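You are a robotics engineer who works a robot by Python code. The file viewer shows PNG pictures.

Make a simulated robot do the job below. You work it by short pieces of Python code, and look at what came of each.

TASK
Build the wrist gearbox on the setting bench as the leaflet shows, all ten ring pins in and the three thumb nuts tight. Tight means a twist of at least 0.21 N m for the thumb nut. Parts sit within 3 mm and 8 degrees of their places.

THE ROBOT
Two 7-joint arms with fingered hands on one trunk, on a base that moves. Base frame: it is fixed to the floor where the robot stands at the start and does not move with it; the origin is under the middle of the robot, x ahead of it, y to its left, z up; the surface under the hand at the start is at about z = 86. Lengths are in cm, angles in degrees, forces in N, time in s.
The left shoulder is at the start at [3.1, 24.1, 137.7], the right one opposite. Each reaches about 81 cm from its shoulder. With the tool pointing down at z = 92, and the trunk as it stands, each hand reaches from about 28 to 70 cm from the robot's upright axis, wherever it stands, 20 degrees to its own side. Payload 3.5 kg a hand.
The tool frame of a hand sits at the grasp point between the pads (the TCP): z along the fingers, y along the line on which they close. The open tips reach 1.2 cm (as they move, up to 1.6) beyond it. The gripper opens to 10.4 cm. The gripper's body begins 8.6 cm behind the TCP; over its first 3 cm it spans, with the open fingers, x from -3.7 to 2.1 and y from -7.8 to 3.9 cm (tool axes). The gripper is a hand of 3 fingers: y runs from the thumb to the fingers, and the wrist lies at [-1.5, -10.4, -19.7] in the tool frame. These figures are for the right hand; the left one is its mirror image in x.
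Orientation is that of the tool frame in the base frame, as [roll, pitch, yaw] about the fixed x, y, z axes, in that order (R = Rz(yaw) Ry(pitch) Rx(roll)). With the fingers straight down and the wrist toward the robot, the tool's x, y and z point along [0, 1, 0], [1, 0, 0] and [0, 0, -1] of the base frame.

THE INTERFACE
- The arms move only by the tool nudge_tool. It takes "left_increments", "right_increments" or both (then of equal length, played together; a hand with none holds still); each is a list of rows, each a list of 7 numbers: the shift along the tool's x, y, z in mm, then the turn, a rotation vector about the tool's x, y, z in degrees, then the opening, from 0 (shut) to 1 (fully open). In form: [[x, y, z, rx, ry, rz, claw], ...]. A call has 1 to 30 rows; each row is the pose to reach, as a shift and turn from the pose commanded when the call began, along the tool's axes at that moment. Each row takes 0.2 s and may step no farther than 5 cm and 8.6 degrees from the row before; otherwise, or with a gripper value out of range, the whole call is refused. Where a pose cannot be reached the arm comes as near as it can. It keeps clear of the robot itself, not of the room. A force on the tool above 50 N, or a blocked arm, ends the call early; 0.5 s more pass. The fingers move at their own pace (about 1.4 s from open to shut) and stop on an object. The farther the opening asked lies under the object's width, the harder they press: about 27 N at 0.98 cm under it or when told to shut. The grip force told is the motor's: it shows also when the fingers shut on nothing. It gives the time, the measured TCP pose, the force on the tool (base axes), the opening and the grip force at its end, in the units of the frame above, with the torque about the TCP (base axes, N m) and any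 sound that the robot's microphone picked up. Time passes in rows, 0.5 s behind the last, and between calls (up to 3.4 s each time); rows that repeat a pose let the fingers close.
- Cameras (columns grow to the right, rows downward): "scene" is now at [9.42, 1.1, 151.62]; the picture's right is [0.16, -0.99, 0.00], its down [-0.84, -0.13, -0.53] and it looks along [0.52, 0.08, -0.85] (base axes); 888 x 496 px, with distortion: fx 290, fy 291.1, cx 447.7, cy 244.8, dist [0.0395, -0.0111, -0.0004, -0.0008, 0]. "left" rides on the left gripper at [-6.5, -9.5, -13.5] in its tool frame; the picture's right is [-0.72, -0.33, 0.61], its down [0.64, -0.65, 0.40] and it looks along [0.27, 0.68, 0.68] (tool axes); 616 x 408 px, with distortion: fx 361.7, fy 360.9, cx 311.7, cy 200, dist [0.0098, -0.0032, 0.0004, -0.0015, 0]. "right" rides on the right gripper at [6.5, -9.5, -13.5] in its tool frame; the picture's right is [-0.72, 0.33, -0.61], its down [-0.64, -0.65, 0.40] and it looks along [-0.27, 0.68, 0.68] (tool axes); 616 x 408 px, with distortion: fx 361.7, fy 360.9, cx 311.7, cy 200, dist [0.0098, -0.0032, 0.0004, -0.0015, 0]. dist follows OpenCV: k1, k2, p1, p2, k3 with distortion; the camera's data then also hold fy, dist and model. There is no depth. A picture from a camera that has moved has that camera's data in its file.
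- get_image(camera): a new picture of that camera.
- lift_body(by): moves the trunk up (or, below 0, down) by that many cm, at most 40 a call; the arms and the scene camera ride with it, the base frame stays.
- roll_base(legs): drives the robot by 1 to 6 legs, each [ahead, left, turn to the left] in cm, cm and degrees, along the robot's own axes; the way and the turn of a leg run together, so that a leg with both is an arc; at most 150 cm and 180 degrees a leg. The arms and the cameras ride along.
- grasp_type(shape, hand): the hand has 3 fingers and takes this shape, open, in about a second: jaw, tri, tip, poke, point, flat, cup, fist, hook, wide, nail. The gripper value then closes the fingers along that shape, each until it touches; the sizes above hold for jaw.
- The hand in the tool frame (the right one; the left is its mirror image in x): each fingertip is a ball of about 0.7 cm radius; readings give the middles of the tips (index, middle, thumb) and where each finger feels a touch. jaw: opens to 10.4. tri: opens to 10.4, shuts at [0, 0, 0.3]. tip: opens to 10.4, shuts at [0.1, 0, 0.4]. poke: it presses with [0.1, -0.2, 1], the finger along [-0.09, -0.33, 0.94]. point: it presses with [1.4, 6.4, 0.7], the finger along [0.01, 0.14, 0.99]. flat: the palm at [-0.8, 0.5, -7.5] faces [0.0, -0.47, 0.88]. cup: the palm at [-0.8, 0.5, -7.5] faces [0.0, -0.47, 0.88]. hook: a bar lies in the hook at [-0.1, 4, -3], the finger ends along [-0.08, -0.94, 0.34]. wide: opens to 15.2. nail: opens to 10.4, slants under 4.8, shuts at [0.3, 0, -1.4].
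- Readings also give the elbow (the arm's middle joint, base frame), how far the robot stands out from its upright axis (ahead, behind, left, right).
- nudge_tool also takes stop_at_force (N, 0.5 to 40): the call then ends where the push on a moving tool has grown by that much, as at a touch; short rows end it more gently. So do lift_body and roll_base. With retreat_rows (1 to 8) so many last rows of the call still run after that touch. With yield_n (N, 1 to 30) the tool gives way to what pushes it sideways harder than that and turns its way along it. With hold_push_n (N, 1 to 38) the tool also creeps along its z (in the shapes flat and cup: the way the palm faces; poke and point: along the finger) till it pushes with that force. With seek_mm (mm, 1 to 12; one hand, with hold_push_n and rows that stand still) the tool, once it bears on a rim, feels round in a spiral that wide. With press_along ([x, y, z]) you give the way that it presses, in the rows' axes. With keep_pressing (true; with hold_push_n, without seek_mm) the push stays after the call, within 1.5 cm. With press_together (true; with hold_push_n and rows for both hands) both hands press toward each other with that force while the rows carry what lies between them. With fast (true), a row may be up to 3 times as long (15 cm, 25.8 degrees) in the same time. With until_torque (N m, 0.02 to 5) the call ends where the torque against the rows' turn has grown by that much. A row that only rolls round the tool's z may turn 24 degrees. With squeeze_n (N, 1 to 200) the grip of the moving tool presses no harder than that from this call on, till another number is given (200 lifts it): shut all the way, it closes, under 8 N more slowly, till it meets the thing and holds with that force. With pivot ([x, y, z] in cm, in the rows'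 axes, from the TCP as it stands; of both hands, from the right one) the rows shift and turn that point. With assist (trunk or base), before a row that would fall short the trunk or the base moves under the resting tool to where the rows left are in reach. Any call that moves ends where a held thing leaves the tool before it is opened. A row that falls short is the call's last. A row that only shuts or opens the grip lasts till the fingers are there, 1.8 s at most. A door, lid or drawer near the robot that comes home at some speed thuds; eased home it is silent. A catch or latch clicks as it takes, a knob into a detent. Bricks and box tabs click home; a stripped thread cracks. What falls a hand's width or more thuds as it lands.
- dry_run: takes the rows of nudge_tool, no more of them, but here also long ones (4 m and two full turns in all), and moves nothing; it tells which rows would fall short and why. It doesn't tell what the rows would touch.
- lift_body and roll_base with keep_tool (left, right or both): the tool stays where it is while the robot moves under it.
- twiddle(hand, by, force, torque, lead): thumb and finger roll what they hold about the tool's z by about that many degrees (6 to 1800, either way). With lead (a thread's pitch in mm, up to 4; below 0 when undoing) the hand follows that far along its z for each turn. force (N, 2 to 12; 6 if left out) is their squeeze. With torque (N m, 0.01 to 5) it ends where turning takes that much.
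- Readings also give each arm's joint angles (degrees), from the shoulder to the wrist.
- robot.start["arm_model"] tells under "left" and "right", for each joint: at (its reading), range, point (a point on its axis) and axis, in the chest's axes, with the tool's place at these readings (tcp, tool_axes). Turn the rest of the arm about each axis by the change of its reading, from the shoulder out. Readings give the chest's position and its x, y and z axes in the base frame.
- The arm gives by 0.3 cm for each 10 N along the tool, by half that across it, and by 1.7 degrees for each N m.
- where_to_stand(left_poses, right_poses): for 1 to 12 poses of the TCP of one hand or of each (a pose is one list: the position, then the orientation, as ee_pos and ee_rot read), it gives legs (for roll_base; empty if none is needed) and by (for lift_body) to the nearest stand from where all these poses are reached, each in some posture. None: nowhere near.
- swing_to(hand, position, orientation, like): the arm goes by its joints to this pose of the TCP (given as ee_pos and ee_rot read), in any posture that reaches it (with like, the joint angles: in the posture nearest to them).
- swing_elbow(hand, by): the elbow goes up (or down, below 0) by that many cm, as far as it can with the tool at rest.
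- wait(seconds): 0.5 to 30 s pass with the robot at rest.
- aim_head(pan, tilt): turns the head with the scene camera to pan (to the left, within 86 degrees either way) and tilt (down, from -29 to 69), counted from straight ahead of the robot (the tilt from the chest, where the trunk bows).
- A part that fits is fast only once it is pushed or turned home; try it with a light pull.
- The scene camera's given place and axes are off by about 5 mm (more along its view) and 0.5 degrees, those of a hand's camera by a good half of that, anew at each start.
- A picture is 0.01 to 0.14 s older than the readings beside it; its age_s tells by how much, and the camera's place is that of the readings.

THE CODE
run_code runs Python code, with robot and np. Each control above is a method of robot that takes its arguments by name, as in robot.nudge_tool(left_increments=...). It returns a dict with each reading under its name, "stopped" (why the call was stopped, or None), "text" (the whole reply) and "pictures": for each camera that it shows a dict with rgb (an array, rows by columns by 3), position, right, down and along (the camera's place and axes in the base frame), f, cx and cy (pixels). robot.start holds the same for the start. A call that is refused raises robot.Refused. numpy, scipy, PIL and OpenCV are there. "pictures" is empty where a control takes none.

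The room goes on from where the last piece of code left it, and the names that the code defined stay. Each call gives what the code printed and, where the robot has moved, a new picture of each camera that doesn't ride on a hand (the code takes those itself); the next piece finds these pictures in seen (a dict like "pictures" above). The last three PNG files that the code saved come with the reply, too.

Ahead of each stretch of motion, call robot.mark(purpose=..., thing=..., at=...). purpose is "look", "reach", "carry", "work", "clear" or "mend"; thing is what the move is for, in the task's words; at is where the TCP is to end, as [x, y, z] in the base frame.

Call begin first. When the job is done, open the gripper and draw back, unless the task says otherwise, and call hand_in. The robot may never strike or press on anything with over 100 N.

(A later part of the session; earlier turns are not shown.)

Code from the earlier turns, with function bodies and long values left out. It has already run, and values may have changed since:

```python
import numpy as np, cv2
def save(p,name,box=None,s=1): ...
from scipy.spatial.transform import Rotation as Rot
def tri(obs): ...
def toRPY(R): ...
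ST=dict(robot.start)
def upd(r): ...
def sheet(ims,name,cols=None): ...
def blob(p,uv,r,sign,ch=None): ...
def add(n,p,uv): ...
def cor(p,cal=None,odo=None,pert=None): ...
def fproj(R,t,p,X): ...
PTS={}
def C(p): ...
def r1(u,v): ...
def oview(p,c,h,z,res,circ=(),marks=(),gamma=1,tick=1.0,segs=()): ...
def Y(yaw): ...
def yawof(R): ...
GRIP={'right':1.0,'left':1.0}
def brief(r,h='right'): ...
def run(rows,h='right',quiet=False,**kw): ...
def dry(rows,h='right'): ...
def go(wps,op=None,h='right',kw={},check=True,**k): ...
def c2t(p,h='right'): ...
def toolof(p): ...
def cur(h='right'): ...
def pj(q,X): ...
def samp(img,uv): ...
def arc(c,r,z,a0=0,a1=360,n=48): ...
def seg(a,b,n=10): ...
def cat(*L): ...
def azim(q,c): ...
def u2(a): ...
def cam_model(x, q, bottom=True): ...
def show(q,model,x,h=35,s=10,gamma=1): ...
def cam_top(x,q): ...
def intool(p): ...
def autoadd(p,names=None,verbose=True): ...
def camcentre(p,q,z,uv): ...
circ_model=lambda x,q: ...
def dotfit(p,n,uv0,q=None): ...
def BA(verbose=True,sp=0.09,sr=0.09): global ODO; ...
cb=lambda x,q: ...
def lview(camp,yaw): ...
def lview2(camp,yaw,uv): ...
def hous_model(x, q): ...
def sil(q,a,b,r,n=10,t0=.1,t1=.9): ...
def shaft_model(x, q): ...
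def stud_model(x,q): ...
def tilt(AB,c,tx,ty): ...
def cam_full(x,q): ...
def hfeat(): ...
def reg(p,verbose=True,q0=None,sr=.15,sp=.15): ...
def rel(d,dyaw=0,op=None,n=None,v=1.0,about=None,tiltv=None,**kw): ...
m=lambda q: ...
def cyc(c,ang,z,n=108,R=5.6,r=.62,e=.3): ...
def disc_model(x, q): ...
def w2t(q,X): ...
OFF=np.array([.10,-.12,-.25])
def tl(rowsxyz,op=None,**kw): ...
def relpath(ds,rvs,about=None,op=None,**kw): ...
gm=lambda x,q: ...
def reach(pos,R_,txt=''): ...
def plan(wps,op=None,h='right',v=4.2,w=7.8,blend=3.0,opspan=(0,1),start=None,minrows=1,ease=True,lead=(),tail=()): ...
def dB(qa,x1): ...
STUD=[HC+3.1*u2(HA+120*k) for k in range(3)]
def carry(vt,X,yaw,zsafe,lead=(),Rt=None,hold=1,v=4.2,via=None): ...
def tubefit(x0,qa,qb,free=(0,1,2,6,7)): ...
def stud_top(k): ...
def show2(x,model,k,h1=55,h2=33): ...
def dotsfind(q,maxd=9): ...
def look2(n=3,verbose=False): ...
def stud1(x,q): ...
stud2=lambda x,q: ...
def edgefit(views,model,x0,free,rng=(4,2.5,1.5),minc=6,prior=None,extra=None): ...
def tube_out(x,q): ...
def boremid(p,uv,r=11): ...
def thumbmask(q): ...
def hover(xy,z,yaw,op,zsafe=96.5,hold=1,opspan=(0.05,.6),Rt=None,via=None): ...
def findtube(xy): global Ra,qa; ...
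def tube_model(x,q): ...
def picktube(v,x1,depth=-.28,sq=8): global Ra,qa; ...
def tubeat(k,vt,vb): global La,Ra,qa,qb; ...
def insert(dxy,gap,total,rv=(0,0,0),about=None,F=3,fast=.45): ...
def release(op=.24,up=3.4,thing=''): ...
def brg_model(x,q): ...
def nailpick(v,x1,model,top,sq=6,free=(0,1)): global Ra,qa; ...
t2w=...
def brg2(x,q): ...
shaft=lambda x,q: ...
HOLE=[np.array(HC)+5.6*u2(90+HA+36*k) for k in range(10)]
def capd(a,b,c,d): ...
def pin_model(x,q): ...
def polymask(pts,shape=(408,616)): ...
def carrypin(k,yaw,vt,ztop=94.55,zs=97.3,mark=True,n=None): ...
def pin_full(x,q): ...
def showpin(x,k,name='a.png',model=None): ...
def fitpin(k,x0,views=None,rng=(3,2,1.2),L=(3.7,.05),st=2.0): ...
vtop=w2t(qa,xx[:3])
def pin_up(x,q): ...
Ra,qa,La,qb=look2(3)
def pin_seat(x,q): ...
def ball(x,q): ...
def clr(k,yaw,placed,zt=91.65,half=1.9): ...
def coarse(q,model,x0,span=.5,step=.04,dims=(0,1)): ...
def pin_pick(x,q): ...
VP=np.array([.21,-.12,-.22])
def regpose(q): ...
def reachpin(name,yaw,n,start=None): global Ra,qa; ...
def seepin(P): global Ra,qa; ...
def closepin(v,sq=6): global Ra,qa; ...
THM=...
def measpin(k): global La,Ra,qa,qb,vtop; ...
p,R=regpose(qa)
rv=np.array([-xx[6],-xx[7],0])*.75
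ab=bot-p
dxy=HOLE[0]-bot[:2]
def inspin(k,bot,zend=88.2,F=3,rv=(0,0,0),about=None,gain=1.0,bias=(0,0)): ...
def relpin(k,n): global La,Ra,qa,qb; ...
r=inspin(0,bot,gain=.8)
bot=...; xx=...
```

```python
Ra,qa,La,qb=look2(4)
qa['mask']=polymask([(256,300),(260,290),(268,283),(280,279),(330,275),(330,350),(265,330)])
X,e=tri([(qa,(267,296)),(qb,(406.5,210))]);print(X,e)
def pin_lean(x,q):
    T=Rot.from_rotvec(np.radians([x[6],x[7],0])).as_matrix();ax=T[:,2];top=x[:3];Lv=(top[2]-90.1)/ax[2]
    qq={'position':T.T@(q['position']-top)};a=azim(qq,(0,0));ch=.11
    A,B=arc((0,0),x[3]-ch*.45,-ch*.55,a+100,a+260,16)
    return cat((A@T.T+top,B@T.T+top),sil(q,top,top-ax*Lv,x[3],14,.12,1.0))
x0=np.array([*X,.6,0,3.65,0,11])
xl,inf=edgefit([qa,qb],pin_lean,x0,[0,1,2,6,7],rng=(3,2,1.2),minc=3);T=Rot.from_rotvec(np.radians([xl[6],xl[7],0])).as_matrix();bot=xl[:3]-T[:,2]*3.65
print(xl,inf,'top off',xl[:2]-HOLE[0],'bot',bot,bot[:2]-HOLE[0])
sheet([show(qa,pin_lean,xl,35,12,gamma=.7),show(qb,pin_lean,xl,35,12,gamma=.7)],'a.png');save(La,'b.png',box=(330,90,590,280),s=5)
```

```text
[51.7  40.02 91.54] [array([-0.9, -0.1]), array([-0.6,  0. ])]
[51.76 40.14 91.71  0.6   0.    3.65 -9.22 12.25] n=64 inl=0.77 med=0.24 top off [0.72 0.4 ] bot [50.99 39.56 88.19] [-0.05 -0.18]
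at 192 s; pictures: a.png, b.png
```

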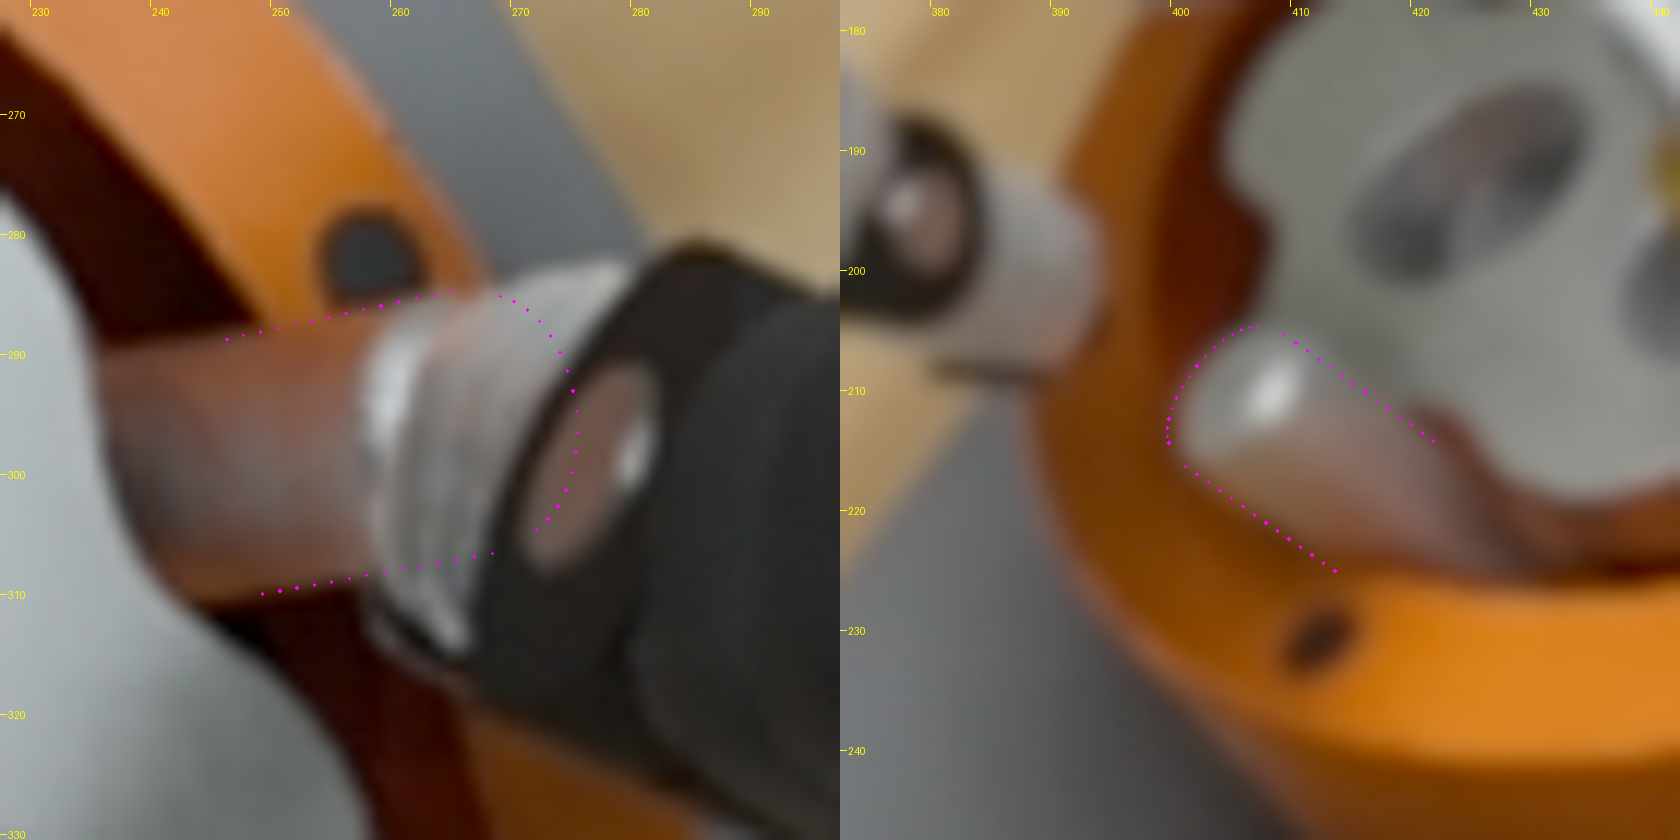

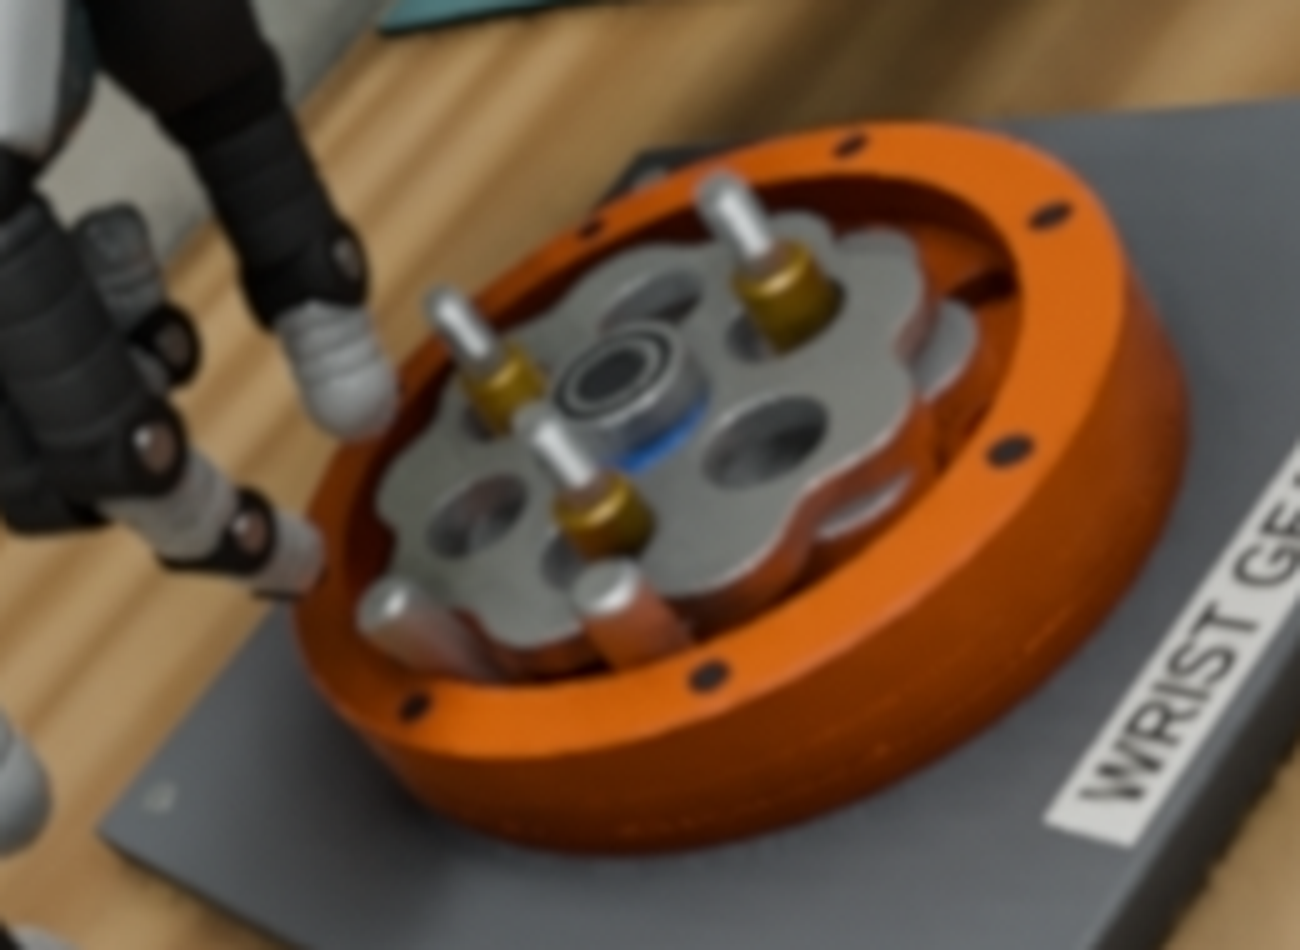

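```python
g=t2w(qa,vtop);print('grip point now',g,'off hole',g[:2]-HOLE[0],'reg dx',qa['dx'],'reading',ST['right_ee_pos'],ST['right_ee_rot'],ST['right_joint angles'])
p,R=regpose(qa);print(p,toRPY(R))
print(ST['text'])
print({k:(v['at'],v['range']) if isinstance(v,dict) and 'range' in v else None for k,v in robot.start['arm_model']['right'].items()} if isinstance(robot.start['arm_model']['right'],dict) else robot.start['arm_model']['right'])
print(str(robot.start['arm_model']['right'])[:1500])
```

```text
grip point now [51.05 39.62 95.23] off hole [ 0.01 -0.13] reg dx [ 0.05  0.    0.07  0.21  0.18 -0.17] reading [50.8, 39.74, 95.5] [178.1, 0.3, -157.0] [48.9, 10.8, -51.0, 57.4, 72.8, -63.0, -58.4]
[51.08 39.69 95.37] [ 178.05    0.39 -157.  ]
time: 192.2
left_ee_pos: [41.64, 49.1, 100.87]
left_ee_rot: [158.6, 3.0, 64.0]
left_ft_force: [-0.3, -0.3, 0.2]
left_torque: [-0.02, -0.02, 0.0]
left_width: 0.88
left_finger_force: 0.0
left_shape: jaw
left_fingertips: [[-0.61, 1.02, 0.41], [1.12, 1.11, 0.41], [0.0, -1.31, 0.28]]
left_joint angles: [19.5, 22.9, -21.8, 95.3, 64.6, -56.1, -39.5]
left_elbow: [0.23, 53.43, 111.56]
right_ee_pos: [50.8, 39.74, 95.5]
right_ee_rot: [178.1, 0.3, -157.0]
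right_ft_force: [-0.2, -0.8, -0.7]
right_torque: [0.01, 0.01, 0.03]
right_width: 2.13
right_finger_force: 0.1
right_shape: tip
right_fingertips: [[0.04, 1.82, 0.41], [-0.95, -0.32, -4.63], [-0.02, -1.93, 0.3]]
right_joint angles: [48.9, 10.8, -51.0, 57.4, 72.8, -63.0, -58.4]
right_elbow: [42.32, 6.14, 118.48]
right joints allow a turn about the tool's z of: [130.0, -20.0]
trunk travel left (down, up): [-47.1, 28.3]
robot x, y, heading: [5.81, 16.24, 30.5]
stands out: [55.9, 24.0, 41.8, 35.3]
chest position: [6.67, 16.9, 137.75]
chest axes: [[0.86, 0.5093, -0.0314], [-0.5096, 0.8604, 0.0], [0.027, 0.016, 0.9995]]
head pan, tilt: [9.0, 58.1]
{'at': None, 'range': None, 'point': None, 'axis': None, 'slides': None, 'tcp': None, 'tool_axes': None}
{'at': [14.11, -4.38, -15.89, 138.15, -11.51, -114.82, 7.94], 'range': [[-66.0, 170.0], [-23.0, 147.0], [-147.0, 147.0], [2.0, 144.0], [-164.0, 164.0], [-115.0, 115.0], [-172.0, 172.0]], 'point': [[2.0, -17.35, 0.0], [2.0, -24.05, 0.0], [4.2, -23.36, -8.75], [12.0, -20.96, -28.43], [18.35, -19.12, -21.81], [26.64, -16.75, -4.95], [30.08, -16.75, -9.24]], 'axis': [[0.0, -1.0, 0.0], [-0.9698, 0.0, -0.2439], [0.2431, 0.0764, -0.967], [0.2835, -0.959, -0.0044], [0.4378, 0.1253, 0.8903], [0.1076, -0.9904, 0.0865], [0.6264, 0.0, -0.7795]], 'slides': [False, False, False, False, False, False, False], 'tcp': [37.69, -15.24, -24.34], 'tool_axes': [[0.0, 1.0, 0.0], [0.9995, 0.0, 0.0312], [0.0312, 0.0, -0.9995]]}
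at 192 s; pictures: none, as the robot has not moved
```

```python
Rt=Y(205);vb=np.array([.22,-.11,.41])-OFF   # middle between the two balls, vision tool coords
u=u2(27);top=xl[:3]
A=np.array([*(top[:2]+1.55*u),91.27])-Rt@vb;B=np.array([*(HOLE[0]+1.0*u2(25)),91.27])-Rt@vb
st=regpose(qa)
rows=plan([(A+[0,0,2.6],Rt),(A,Rt)],op=.04,opspan=(0,.5),v=1.6,blend=1.0,tail=(.7,.3),start=st)
print(A,B,len(rows));t=dry(rows)
robot.mark(purpose="mend",thing="ring pin 2",at=[float(a) for a in B])
if 'would fall' not in t:
    r=run(rows,stop_at_force=3)
    Ra,qa,La,qb=look2(2)
    print('ball mid',t2w(qa,vb),'want',A+Rt@vb)
    sheet([show(qa,pin_lean,xl,45,9,gamma=.7),show(qb,pin_lean,xl,35,12,gamma=.7)],'a.png')
```

```text
[53.25 40.89 91.93] [52.06 40.21 91.93] 5
5 rows; every row is in reach
right fingertips at the last pose, as now bent (base frame): [[52.3, 42.4, 91.6], [54.0, 40.9, 96.7], [53.8, 39.0, 91.7]]
t 194.7 pos [53.05, 40.62, 91.98] rot [-179.9, 0.2, -155.0] F [-0.3, 0.7, 0.2] T [0.0, 0.0, 0.01] w 0.7 grip 0.1 
  tips [[0.12, 0.86, 0.41], [-0.93, -0.43, -4.77], [-0.01, -1.11, 0.31]] q [56.0, -0.8, -48.7, 26.9, 76.7, -60.9, -78.1]  
  | right joints allow a turn about the tool's z of: [130.0, 0.0]
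ball mid [53.14 40.8  91.2 ] want [53.14 40.84 91.27]
at 195 s; pictures: scene, a.png
```

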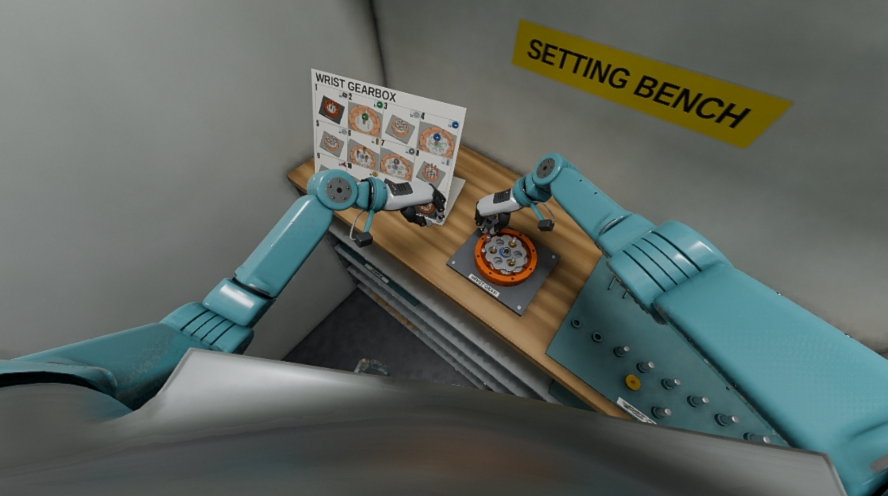

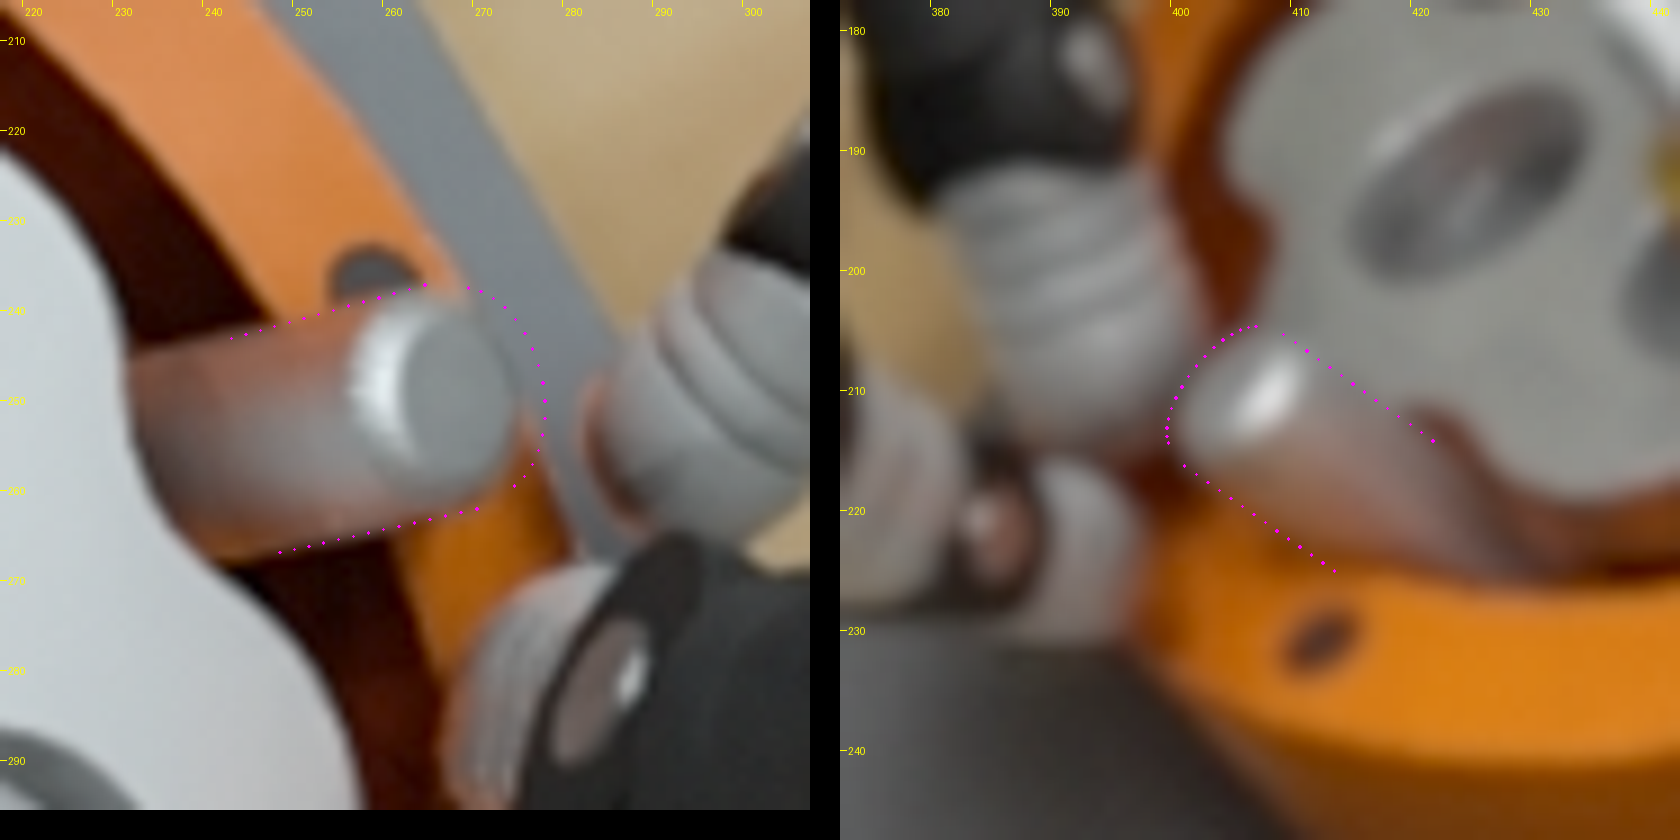

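```python
qa.pop('mask',None)
X,e=tri([(qa,(268,249)),(qb,(405.5,210))]);print(X,e)
x0=np.array([*X,.6,0,3.65,-8,12])
xl,inf=edgefit([qa,qb],pin_lean,x0,[0,1,2,6,7],rng=(2,1.2),minc=3);T=Rot.from_rotvec(np.radians([xl[6],xl[7],0])).as_matrix();bot=xl[:3]-T[:,2]*3.65
print(xl,inf,'top off',xl[:2]-HOLE[0],'bot',bot,bot[:2]-HOLE[0],qa['dx'])
sheet([show(qa,pin_lean,xl,35,12,gamma=.7),show(qb,pin_lean,xl,35,12,gamma=.7)],'a.png');save(Ra,'b.png',s=2)
```

```text
[51.69 40.06 91.58] [array([-0.2, -0. ]), array([-0.1,  0. ])]
[ 51.75  40.21  91.58   0.6    0.     3.65 -19.69  14.48] n=82 inl=0.68 med=0.31 top off [0.7  0.46] bot [50.85 38.99 88.26] [-0.19 -0.76] [ 0.01  0.02 -0.02  0.23  0.05 -0.16]
at 195 s; pictures: a.png, b.png
```

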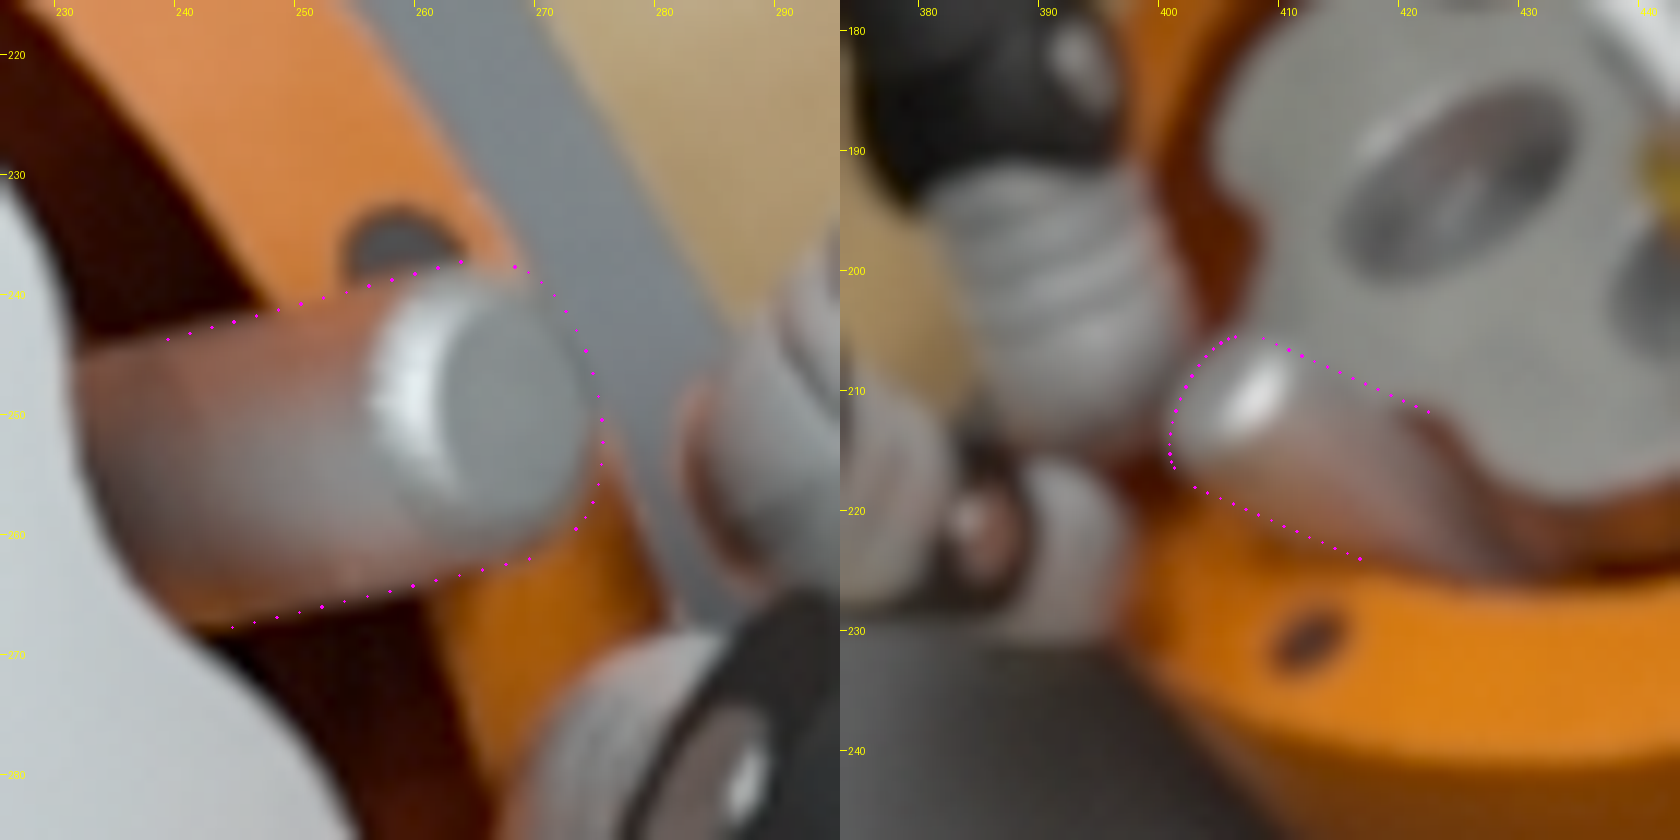

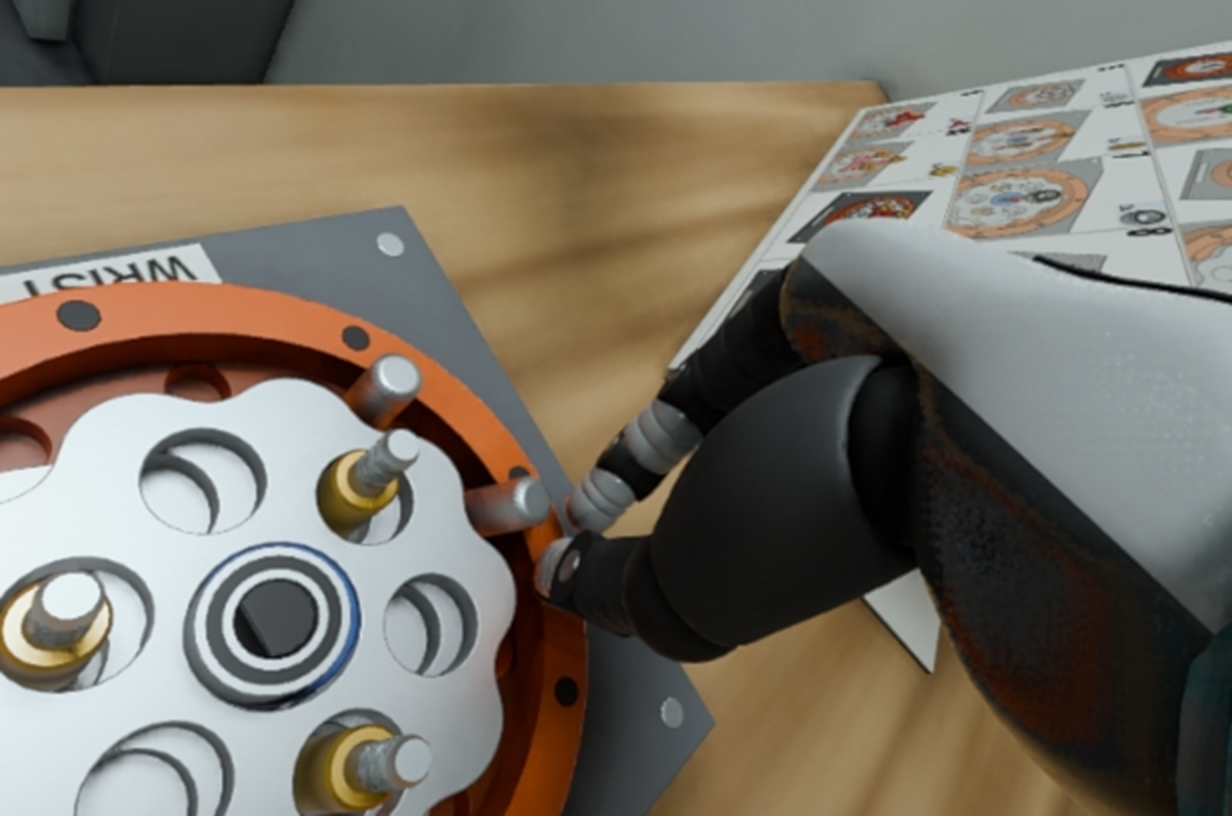

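```python
d=HOLE[0]+.9*u2(25)-t2w(qa,vb)[:2];print(d)
r=relpath([[*(d*f),0.03] for f in (.3,.55,.75,.9,1.0)],[(0,0,0)]*5,stop_at_force=3)
Ra,qa,La,qb=look2(3)
x1=np.array([*HOLE[0],91.5,.6,0,3.68,0,0])
sheet([show(qa,pin_seat,x1,35,12,gamma=.7),show(qb,pin_seat,x1,35,12,gamma=.7)],'a.png')
```

```text
[-1.28 -0.67]
t 196.0 pos [51.74, 40.07, 92.02] rot [-179.8, 0.2, -155.0] F [-0.2, -0.2, 0.5] T [0.02, 0.01, -0.02] w 0.7 grip 0.5 
  tips [[0.12, 0.86, 0.41], [-0.93, -0.43, -4.77], [-0.01, -1.11, 0.31]] q [51.6, 3.9, -50.3, 40.0, 74.1, -61.5, -70.3]  
  | right joints allow a turn about the tool's z of: [120.0, -10.0]
at 196 s; pictures: scene, a.png
```

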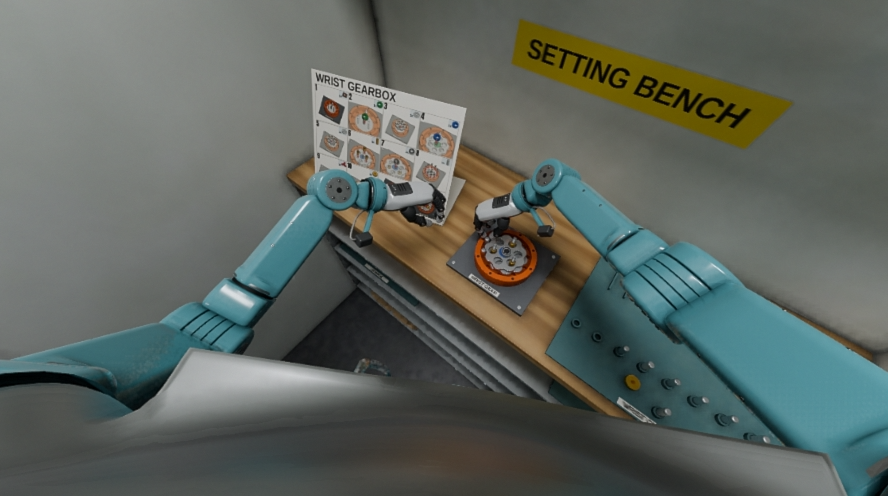

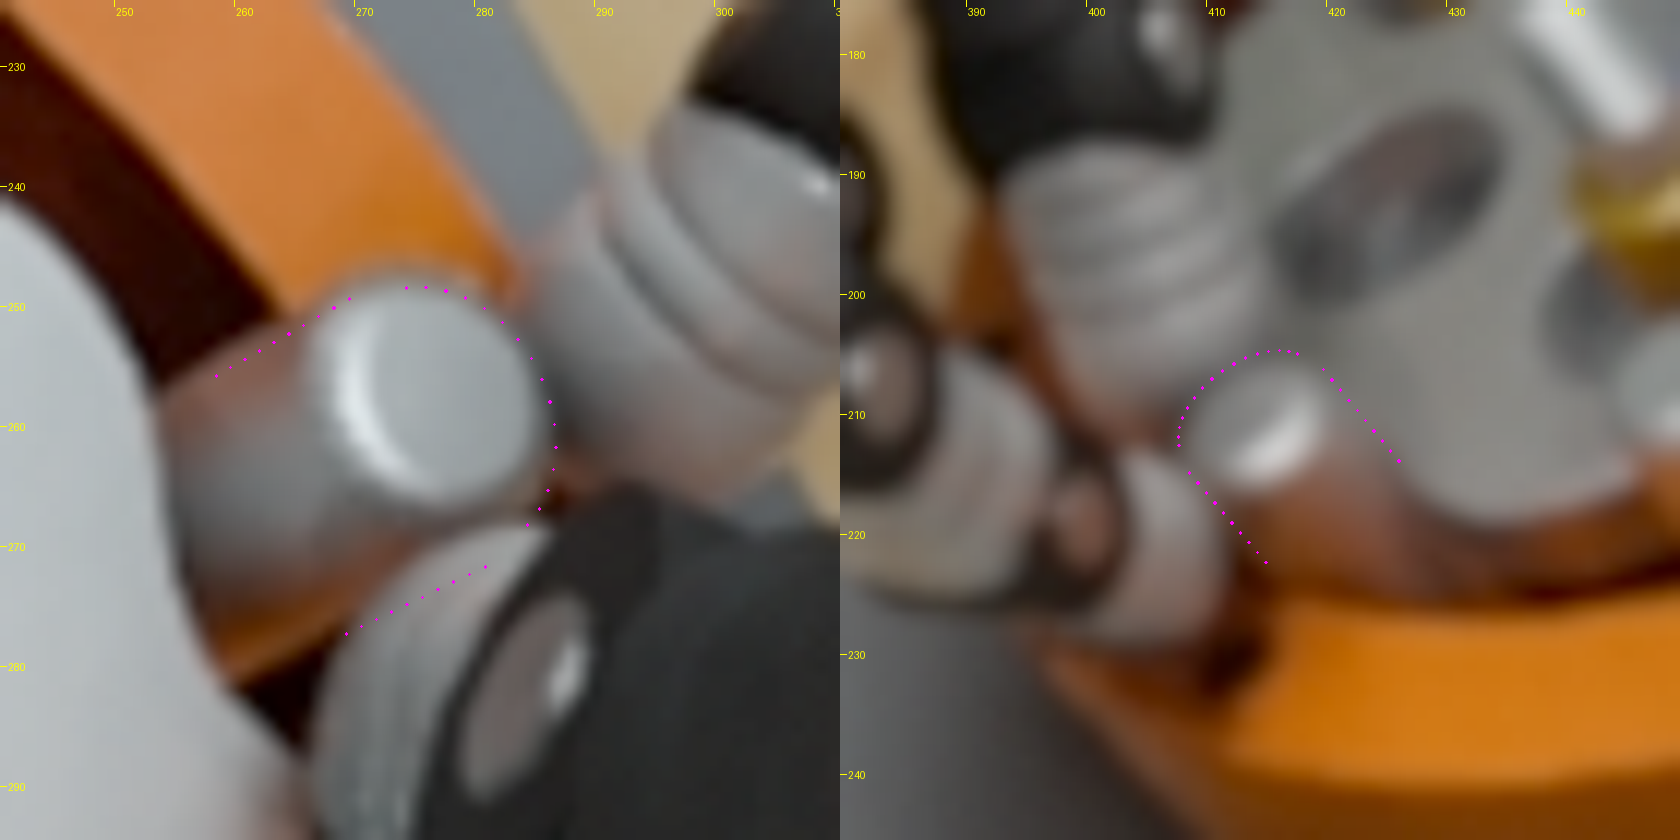

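```python
p,R=regpose(qa);robot.mark(purpose="clear",thing="ring pin 2",at=[float(p[0]),float(p[1]),float(p[2]+4)])
r=relpath([[.15,.07,.5],[.2,.1,1.8],[0,0,3.3],[-.4,-.3,4.1]],[(0,0,0)]*4,quiet=True)
P=PTS['p2'];robot.mark(purpose="reach",thing="ring pin 3",at=[float(P[0]),float(P[1]),90.3])
r=upd(robot.grasp_type(shape='tri',hand='right'));GRIP['right']=1.0;brief(r)
Ra,qa,La,qb=look2(2)
save(Ra,'a.png',s=2);save(La,'b.png',s=2)
```

```text
t 198.2 pos [51.57, 39.75, 96.04] rot [-179.9, 0.2, -155.0] F [0.0, -1.0, 0.5] T [-0.02, 0.0, -0.01] w 9.21 grip 0.0 
  tips [[0.79, 5.57, 0.45], [-0.89, 5.06, 0.36], [-0.05, -5.7, 0.15]] q [52.2, 9.8, -53.2, 54.1, 74.5, -64.8, -60.0]
at 199 s; pictures: scene, a.png, b.png
```

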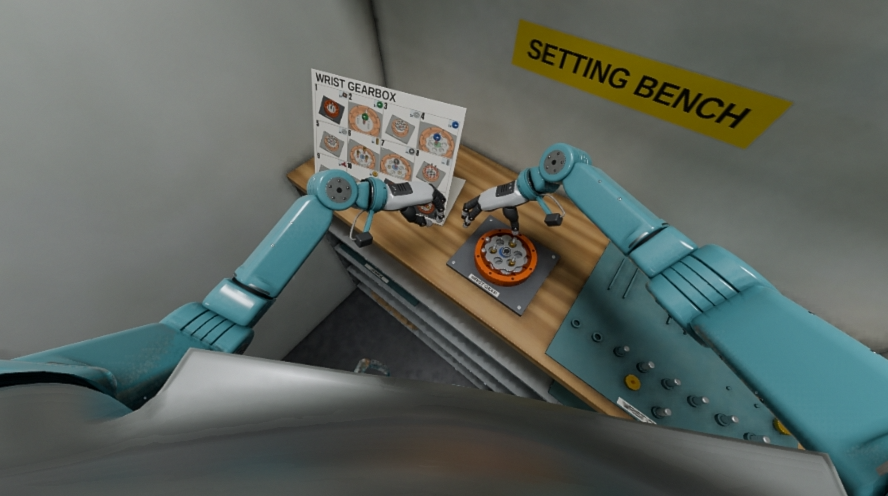

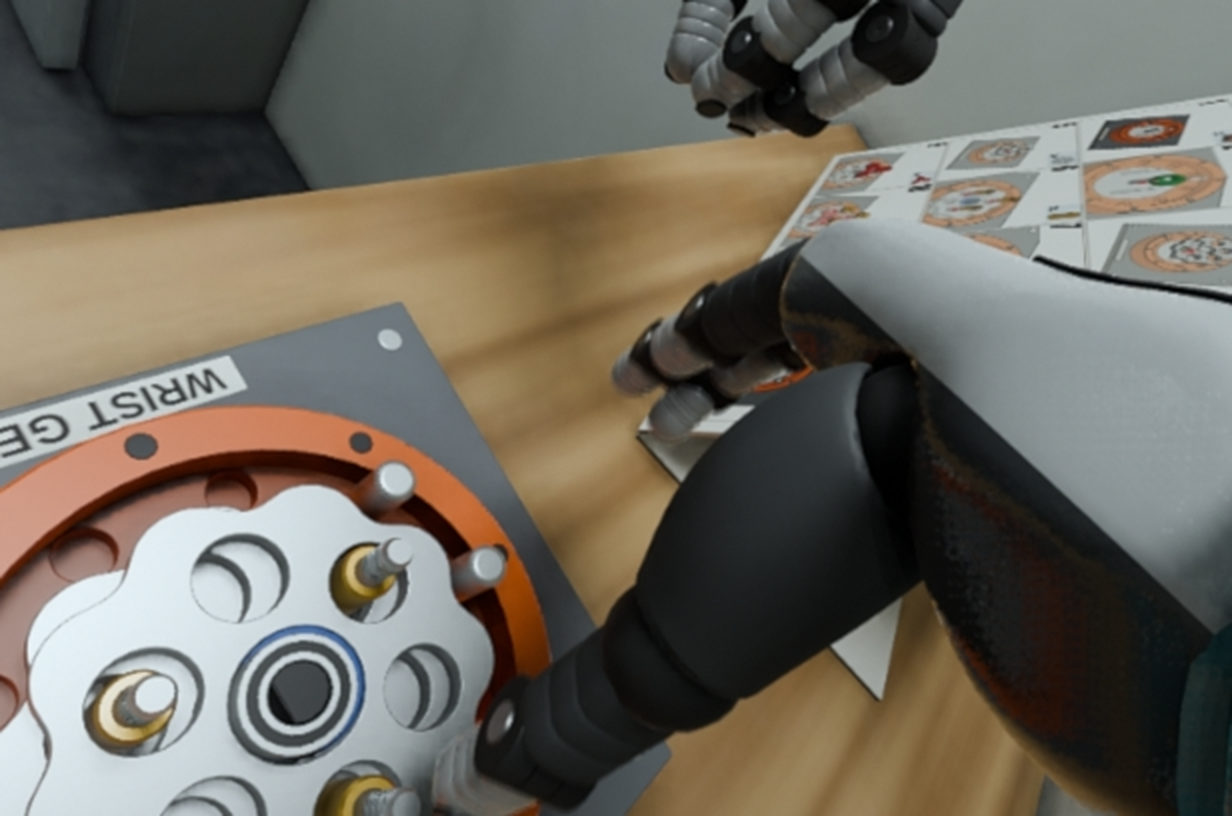

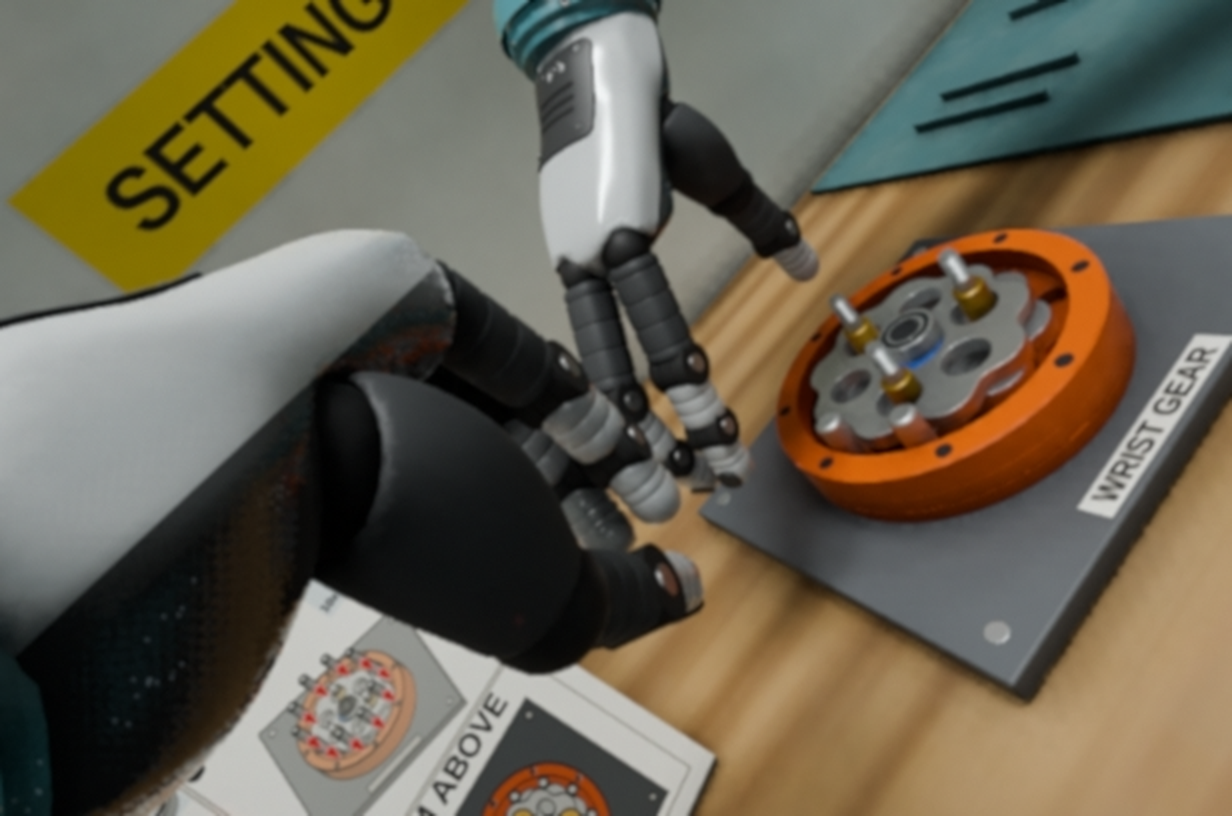

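```python
def clr(k,yaw,placed,zt=91.65,op=.17):
    R=Y(yaw);half=op*5.2+.7;p=np.array([*HOLE[k],zt])-R@np.array([-.05,.05,0]);m=9
    caps=[((-.05,-half-.1,.3),(-.05,-half-1.5,-2.0),.86),((-.05,-half-1.5,-2.0),(.1,-half-2.2,-5),1.1)]
    for x_,x2_ in ((.79,.95),(-.89,-1.1)): caps+=[((x_,half-.1,.4),(x2_,half+1.9,-1.6),.76),((x2_,half+1.9,-1.6),(x2_,half+3.2,-4),.95)]
    for a,b,r in caps:
        A=p+R@np.array(a);B=p+R@np.array(b)
        for s in STUD: m=min(m,capd(A,B,np.array([*s[:2],90.3]),np.array([*s[:2],93.0]))-r-.42,capd(A,B,np.array([*s[:2],90.3]),np.array([*s[:2],90.8]))-r-.66)
        for j in placed: m=min(m,capd(A,B,np.array([*HOLE[j],89]),np.array([*HOLE[j],91.15]))-r-.6)
    return m
ys=np.arange(70,241,10)
print('       ',*['%4d'%y for y in ys])
for k in range(2,10):
    for a in (0,1):
        for b in (0,1):
            if (k==2 and a==0) or (k==9 and b==0): continue
            print(k,a,b,' ',*['%4.1f'%clr(k,y,[j for j,f in (((k-1)%10,a),((k+1)%10,b)) if f]) for y in ys])
for k,y in ((4,215),(4,225),(8,200),(8,210),(7,100),(3,100),(2,200)): reach([*HOLE[k],91.9],y,'k%d yaw %d'%(k,y))
```

```text
70   80   90  100  110  120  130  140  150  160  170  180  190  200  210  220  230  240
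2 1 0   -0.1 -0.7 -1.0 -0.5 -0.5 -1.0 -0.7 -0.1  0.3  0.1  0.0  0.1  0.4  0.7  0.9  1.2  1.3  1.3
2 1 1   -0.1 -0.7 -1.0 -0.5 -0.5 -1.0 -0.7 -0.1  0.3  0.1  0.0  0.1  0.2  0.4  0.6  0.9  1.2  1.3
3 0 0   -0.6 -0.4 -0.9 -0.8 -0.2  0.4  0.8  1.0  0.8  0.7  1.0  1.5  2.0  1.8  1.4  0.9  0.4 -0.1
3 0 1   -0.6 -0.4 -0.9 -0.8 -0.2  0.4  0.8  1.0  0.8  0.7  1.0  0.8  0.6  0.3  0.2  0.1  0.2 -0.1
3 1 0   -0.6 -0.4 -0.9 -0.8 -0.2  0.4  0.6  0.3  0.1  0.0  0.1  0.4  0.2  0.0  0.1  0.2  0.4 -0.1
3 1 1   -0.6 -0.4 -0.9 -0.8 -0.2  0.4  0.6  0.3  0.1  0.0  0.1  0.4  0.2  0.0  0.1  0.1  0.2 -0.1
4 0 0    0.2 -0.0 -0.3 -0.5 -0.9 -1.0 -0.6 -0.3 -0.8 -1.1 -0.7 -0.4 -0.2  0.1  0.3  0.6  0.9  1.2
4 0 1    0.2 -0.0 -0.3 -0.5 -0.9 -1.0 -0.6 -0.3 -0.8 -1.1 -0.7 -0.4 -0.2  0.1  0.3  0.6  0.4  0.2
4 1 0    0.2 -0.0 -0.3 -0.5 -0.9 -1.0 -0.6 -0.3 -0.8 -1.1 -0.7 -0.4 -0.2  0.0  0.2  0.3  0.1  0.0
4 1 1    0.2 -0.0 -0.3 -0.5 -0.9 -1.0 -0.6 -0.3 -0.8 -1.1 -0.7 -0.4 -0.2  0.0  0.2  0.3  0.1  0.0
5 0 0    0.8  1.1  1.4  1.7  1.7  1.4  1.2  0.9  0.6  0.4 -0.0 -0.5 -1.1 -0.8 -0.3 -0.8 -1.0 -0.5
5 0 1    0.3  0.1  0.0  0.2  0.4  0.1  0.0  0.1  0.3  0.4 -0.0 -0.5 -1.1 -0.8 -0.3 -0.8 -1.0 -0.5
5 1 0    0.1  0.2  0.3  0.6  0.8  1.1  1.2  0.9  0.6  0.4 -0.0 -0.5 -1.1 -0.8 -0.3 -0.8 -1.0 -0.5
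5 1 1    0.1  0.1  0.0  0.2  0.4  0.1  0.0  0.1  0.3  0.4 -0.0 -0.5 -1.1 -0.8 -0.3 -0.8 -1.0 -0.5
6 0 0    0.6  0.7  1.0  1.5  2.0  1.9  1.4  0.8  0.2 -0.3 -0.4 -0.1 -0.2 -0.4 -0.2  0.3  0.2  0.2
6 0 1    0.6  0.7  0.7  0.4  0.2  0.0  0.1  0.3  0.2 -0.3 -0.4 -0.1 -0.2 -0.4 -0.2  0.3  0.2  0.2
6 1 0    0.6  0.6  0.4  0.2  0.1  0.2  0.4  0.7  0.2 -0.3 -0.4 -0.1 -0.2 -0.4 -0.2  0.3  0.2  0.2
6 1 1    0.6  0.6  0.4  0.2  0.1  0.0  0.1  0.3  0.2 -0.3 -0.4 -0.1 -0.2 -0.4 -0.2  0.3  0.2  0.2
7 0 0   -0.5 -0.0  0.3  0.6  0.9  1.2  1.4  1.2  0.9  0.6  0.3  0.1 -0.1 -0.6 -1.0 -0.9 -0.4 -0.5
7 0 1   -0.5 -0.0  0.3  0.6  0.9  0.8  0.6  0.3  0.1  0.0  0.1  0.1 -0.1 -0.6 -1.0 -0.9 -0.4 -0.5
7 1 0   -0.5 -0.0  0.3  0.6  0.8  0.5  0.3  0.1  0.1  0.3  0.3  0.1 -0.1 -0.6 -1.0 -0.9 -0.4 -0.5
7 1 1   -0.5 -0.0  0.3  0.6  0.8  0.5  0.3  0.1  0.1  0.0  0.1  0.1 -0.1 -0.6 -1.0 -0.9 -0.4 -0.5
8 0 0    1.0  0.7  0.4  0.1 -0.4 -0.8 -1.2 -0.7 -0.3  0.2  0.5  0.7  1.0  1.3  1.3  1.0  0.8  0.5
8 0 1    0.7  0.7  0.4  0.1 -0.4 -0.8 -1.2 -0.7 -0.3  0.2  0.5  0.2  0.0  0.0  0.2  0.3  0.1  0.0
8 1 0    1.0  0.7  0.4  0.1 -0.4 -0.8 -1.2 -0.7 -0.3  0.2  0.2  0.1  0.2  0.4  0.6  0.9  0.8  0.5
8 1 1    0.7  0.7  0.4  0.1 -0.4 -0.8 -1.2 -0.7 -0.3  0.2  0.2  0.1  0.0  0.0  0.2  0.3  0.1  0.0
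9 0 1    0.1  0.2  0.3  0.6  0.6  0.7  1.0  1.4  0.9  0.4  0.1  0.0  0.2  0.6  0.3  0.1  0.0  0.1
9 1 1    0.1  0.2  0.3  0.6  0.6  0.7  1.0  1.4  0.9  0.4  0.1  0.0  0.2  0.3  0.2  0.1  0.0  0.1
k4 yaw 215 [np.float64(47.93763122092387), np.float64(29.555231437125062), 91.9] every row is in reach
k4 yaw 225 [np.float64(47.93763122092387), np.float64(29.555231437125062), 91.9] every row is in reach
k8 yaw 200 [np.float64(56.43896589114149), np.float64(35.97308580693998), 91.9] every row is in reach
k8 yaw 210 [np.float64(56.43896589114149), np.float64(35.97308580693998), 91.9] every row is in reach
k7 yaw 100 [np.float64(56.50238830162959), np.float64(32.51267662439361), 91.9] every row is in reach
k3 yaw 100 [np.float64(45.85234392861658), np.float64(32.31748251574645), 91.9] every row is in reach
k2 yaw 200 [np.float64(45.78892151812848), np.float64(35.77789169829281), 91.9] every row is in reach
at 202 s; pictures: scene
```

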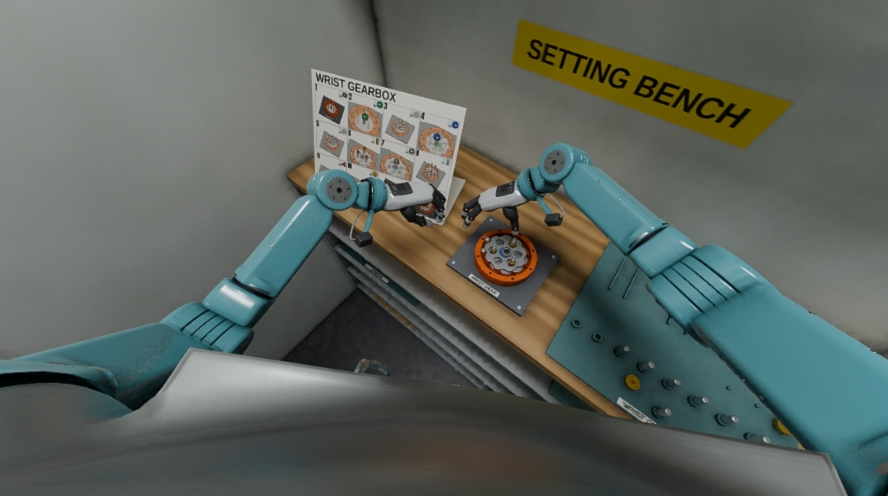

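```python
VP=np.array([.10,.12,-.27])
Ra,qa,La,qb=look2(1)
res=reachpin('p2',190,3,start=regpose(qa))
```

```text
t 207.4 pos [47.27, 2.74, 90.29] rot [179.7, -0.3, -169.8] F [-0.1, 0.0, 0.9] T [0.02, -0.01, -0.01] w 2.57 grip 0.1 
  tips [[0.85, 2.09, 0.3], [-0.89, 2.0, 0.34], [0.0, -2.14, 0.37]] q [-1.3, 69.1, -35.3, 101.9, 98.4, -38.7, -70.3]  
  | right joints allow a turn about the tool's z of: [20.0, -200.0]
pin [47.59  2.8  90.28] n=30 inl=0.83 med=0.25 tool [-0.2  -0.13 -0.21] corr [-0.3  -0.25  0.06]
at 207 s; pictures: scene, a.png
```

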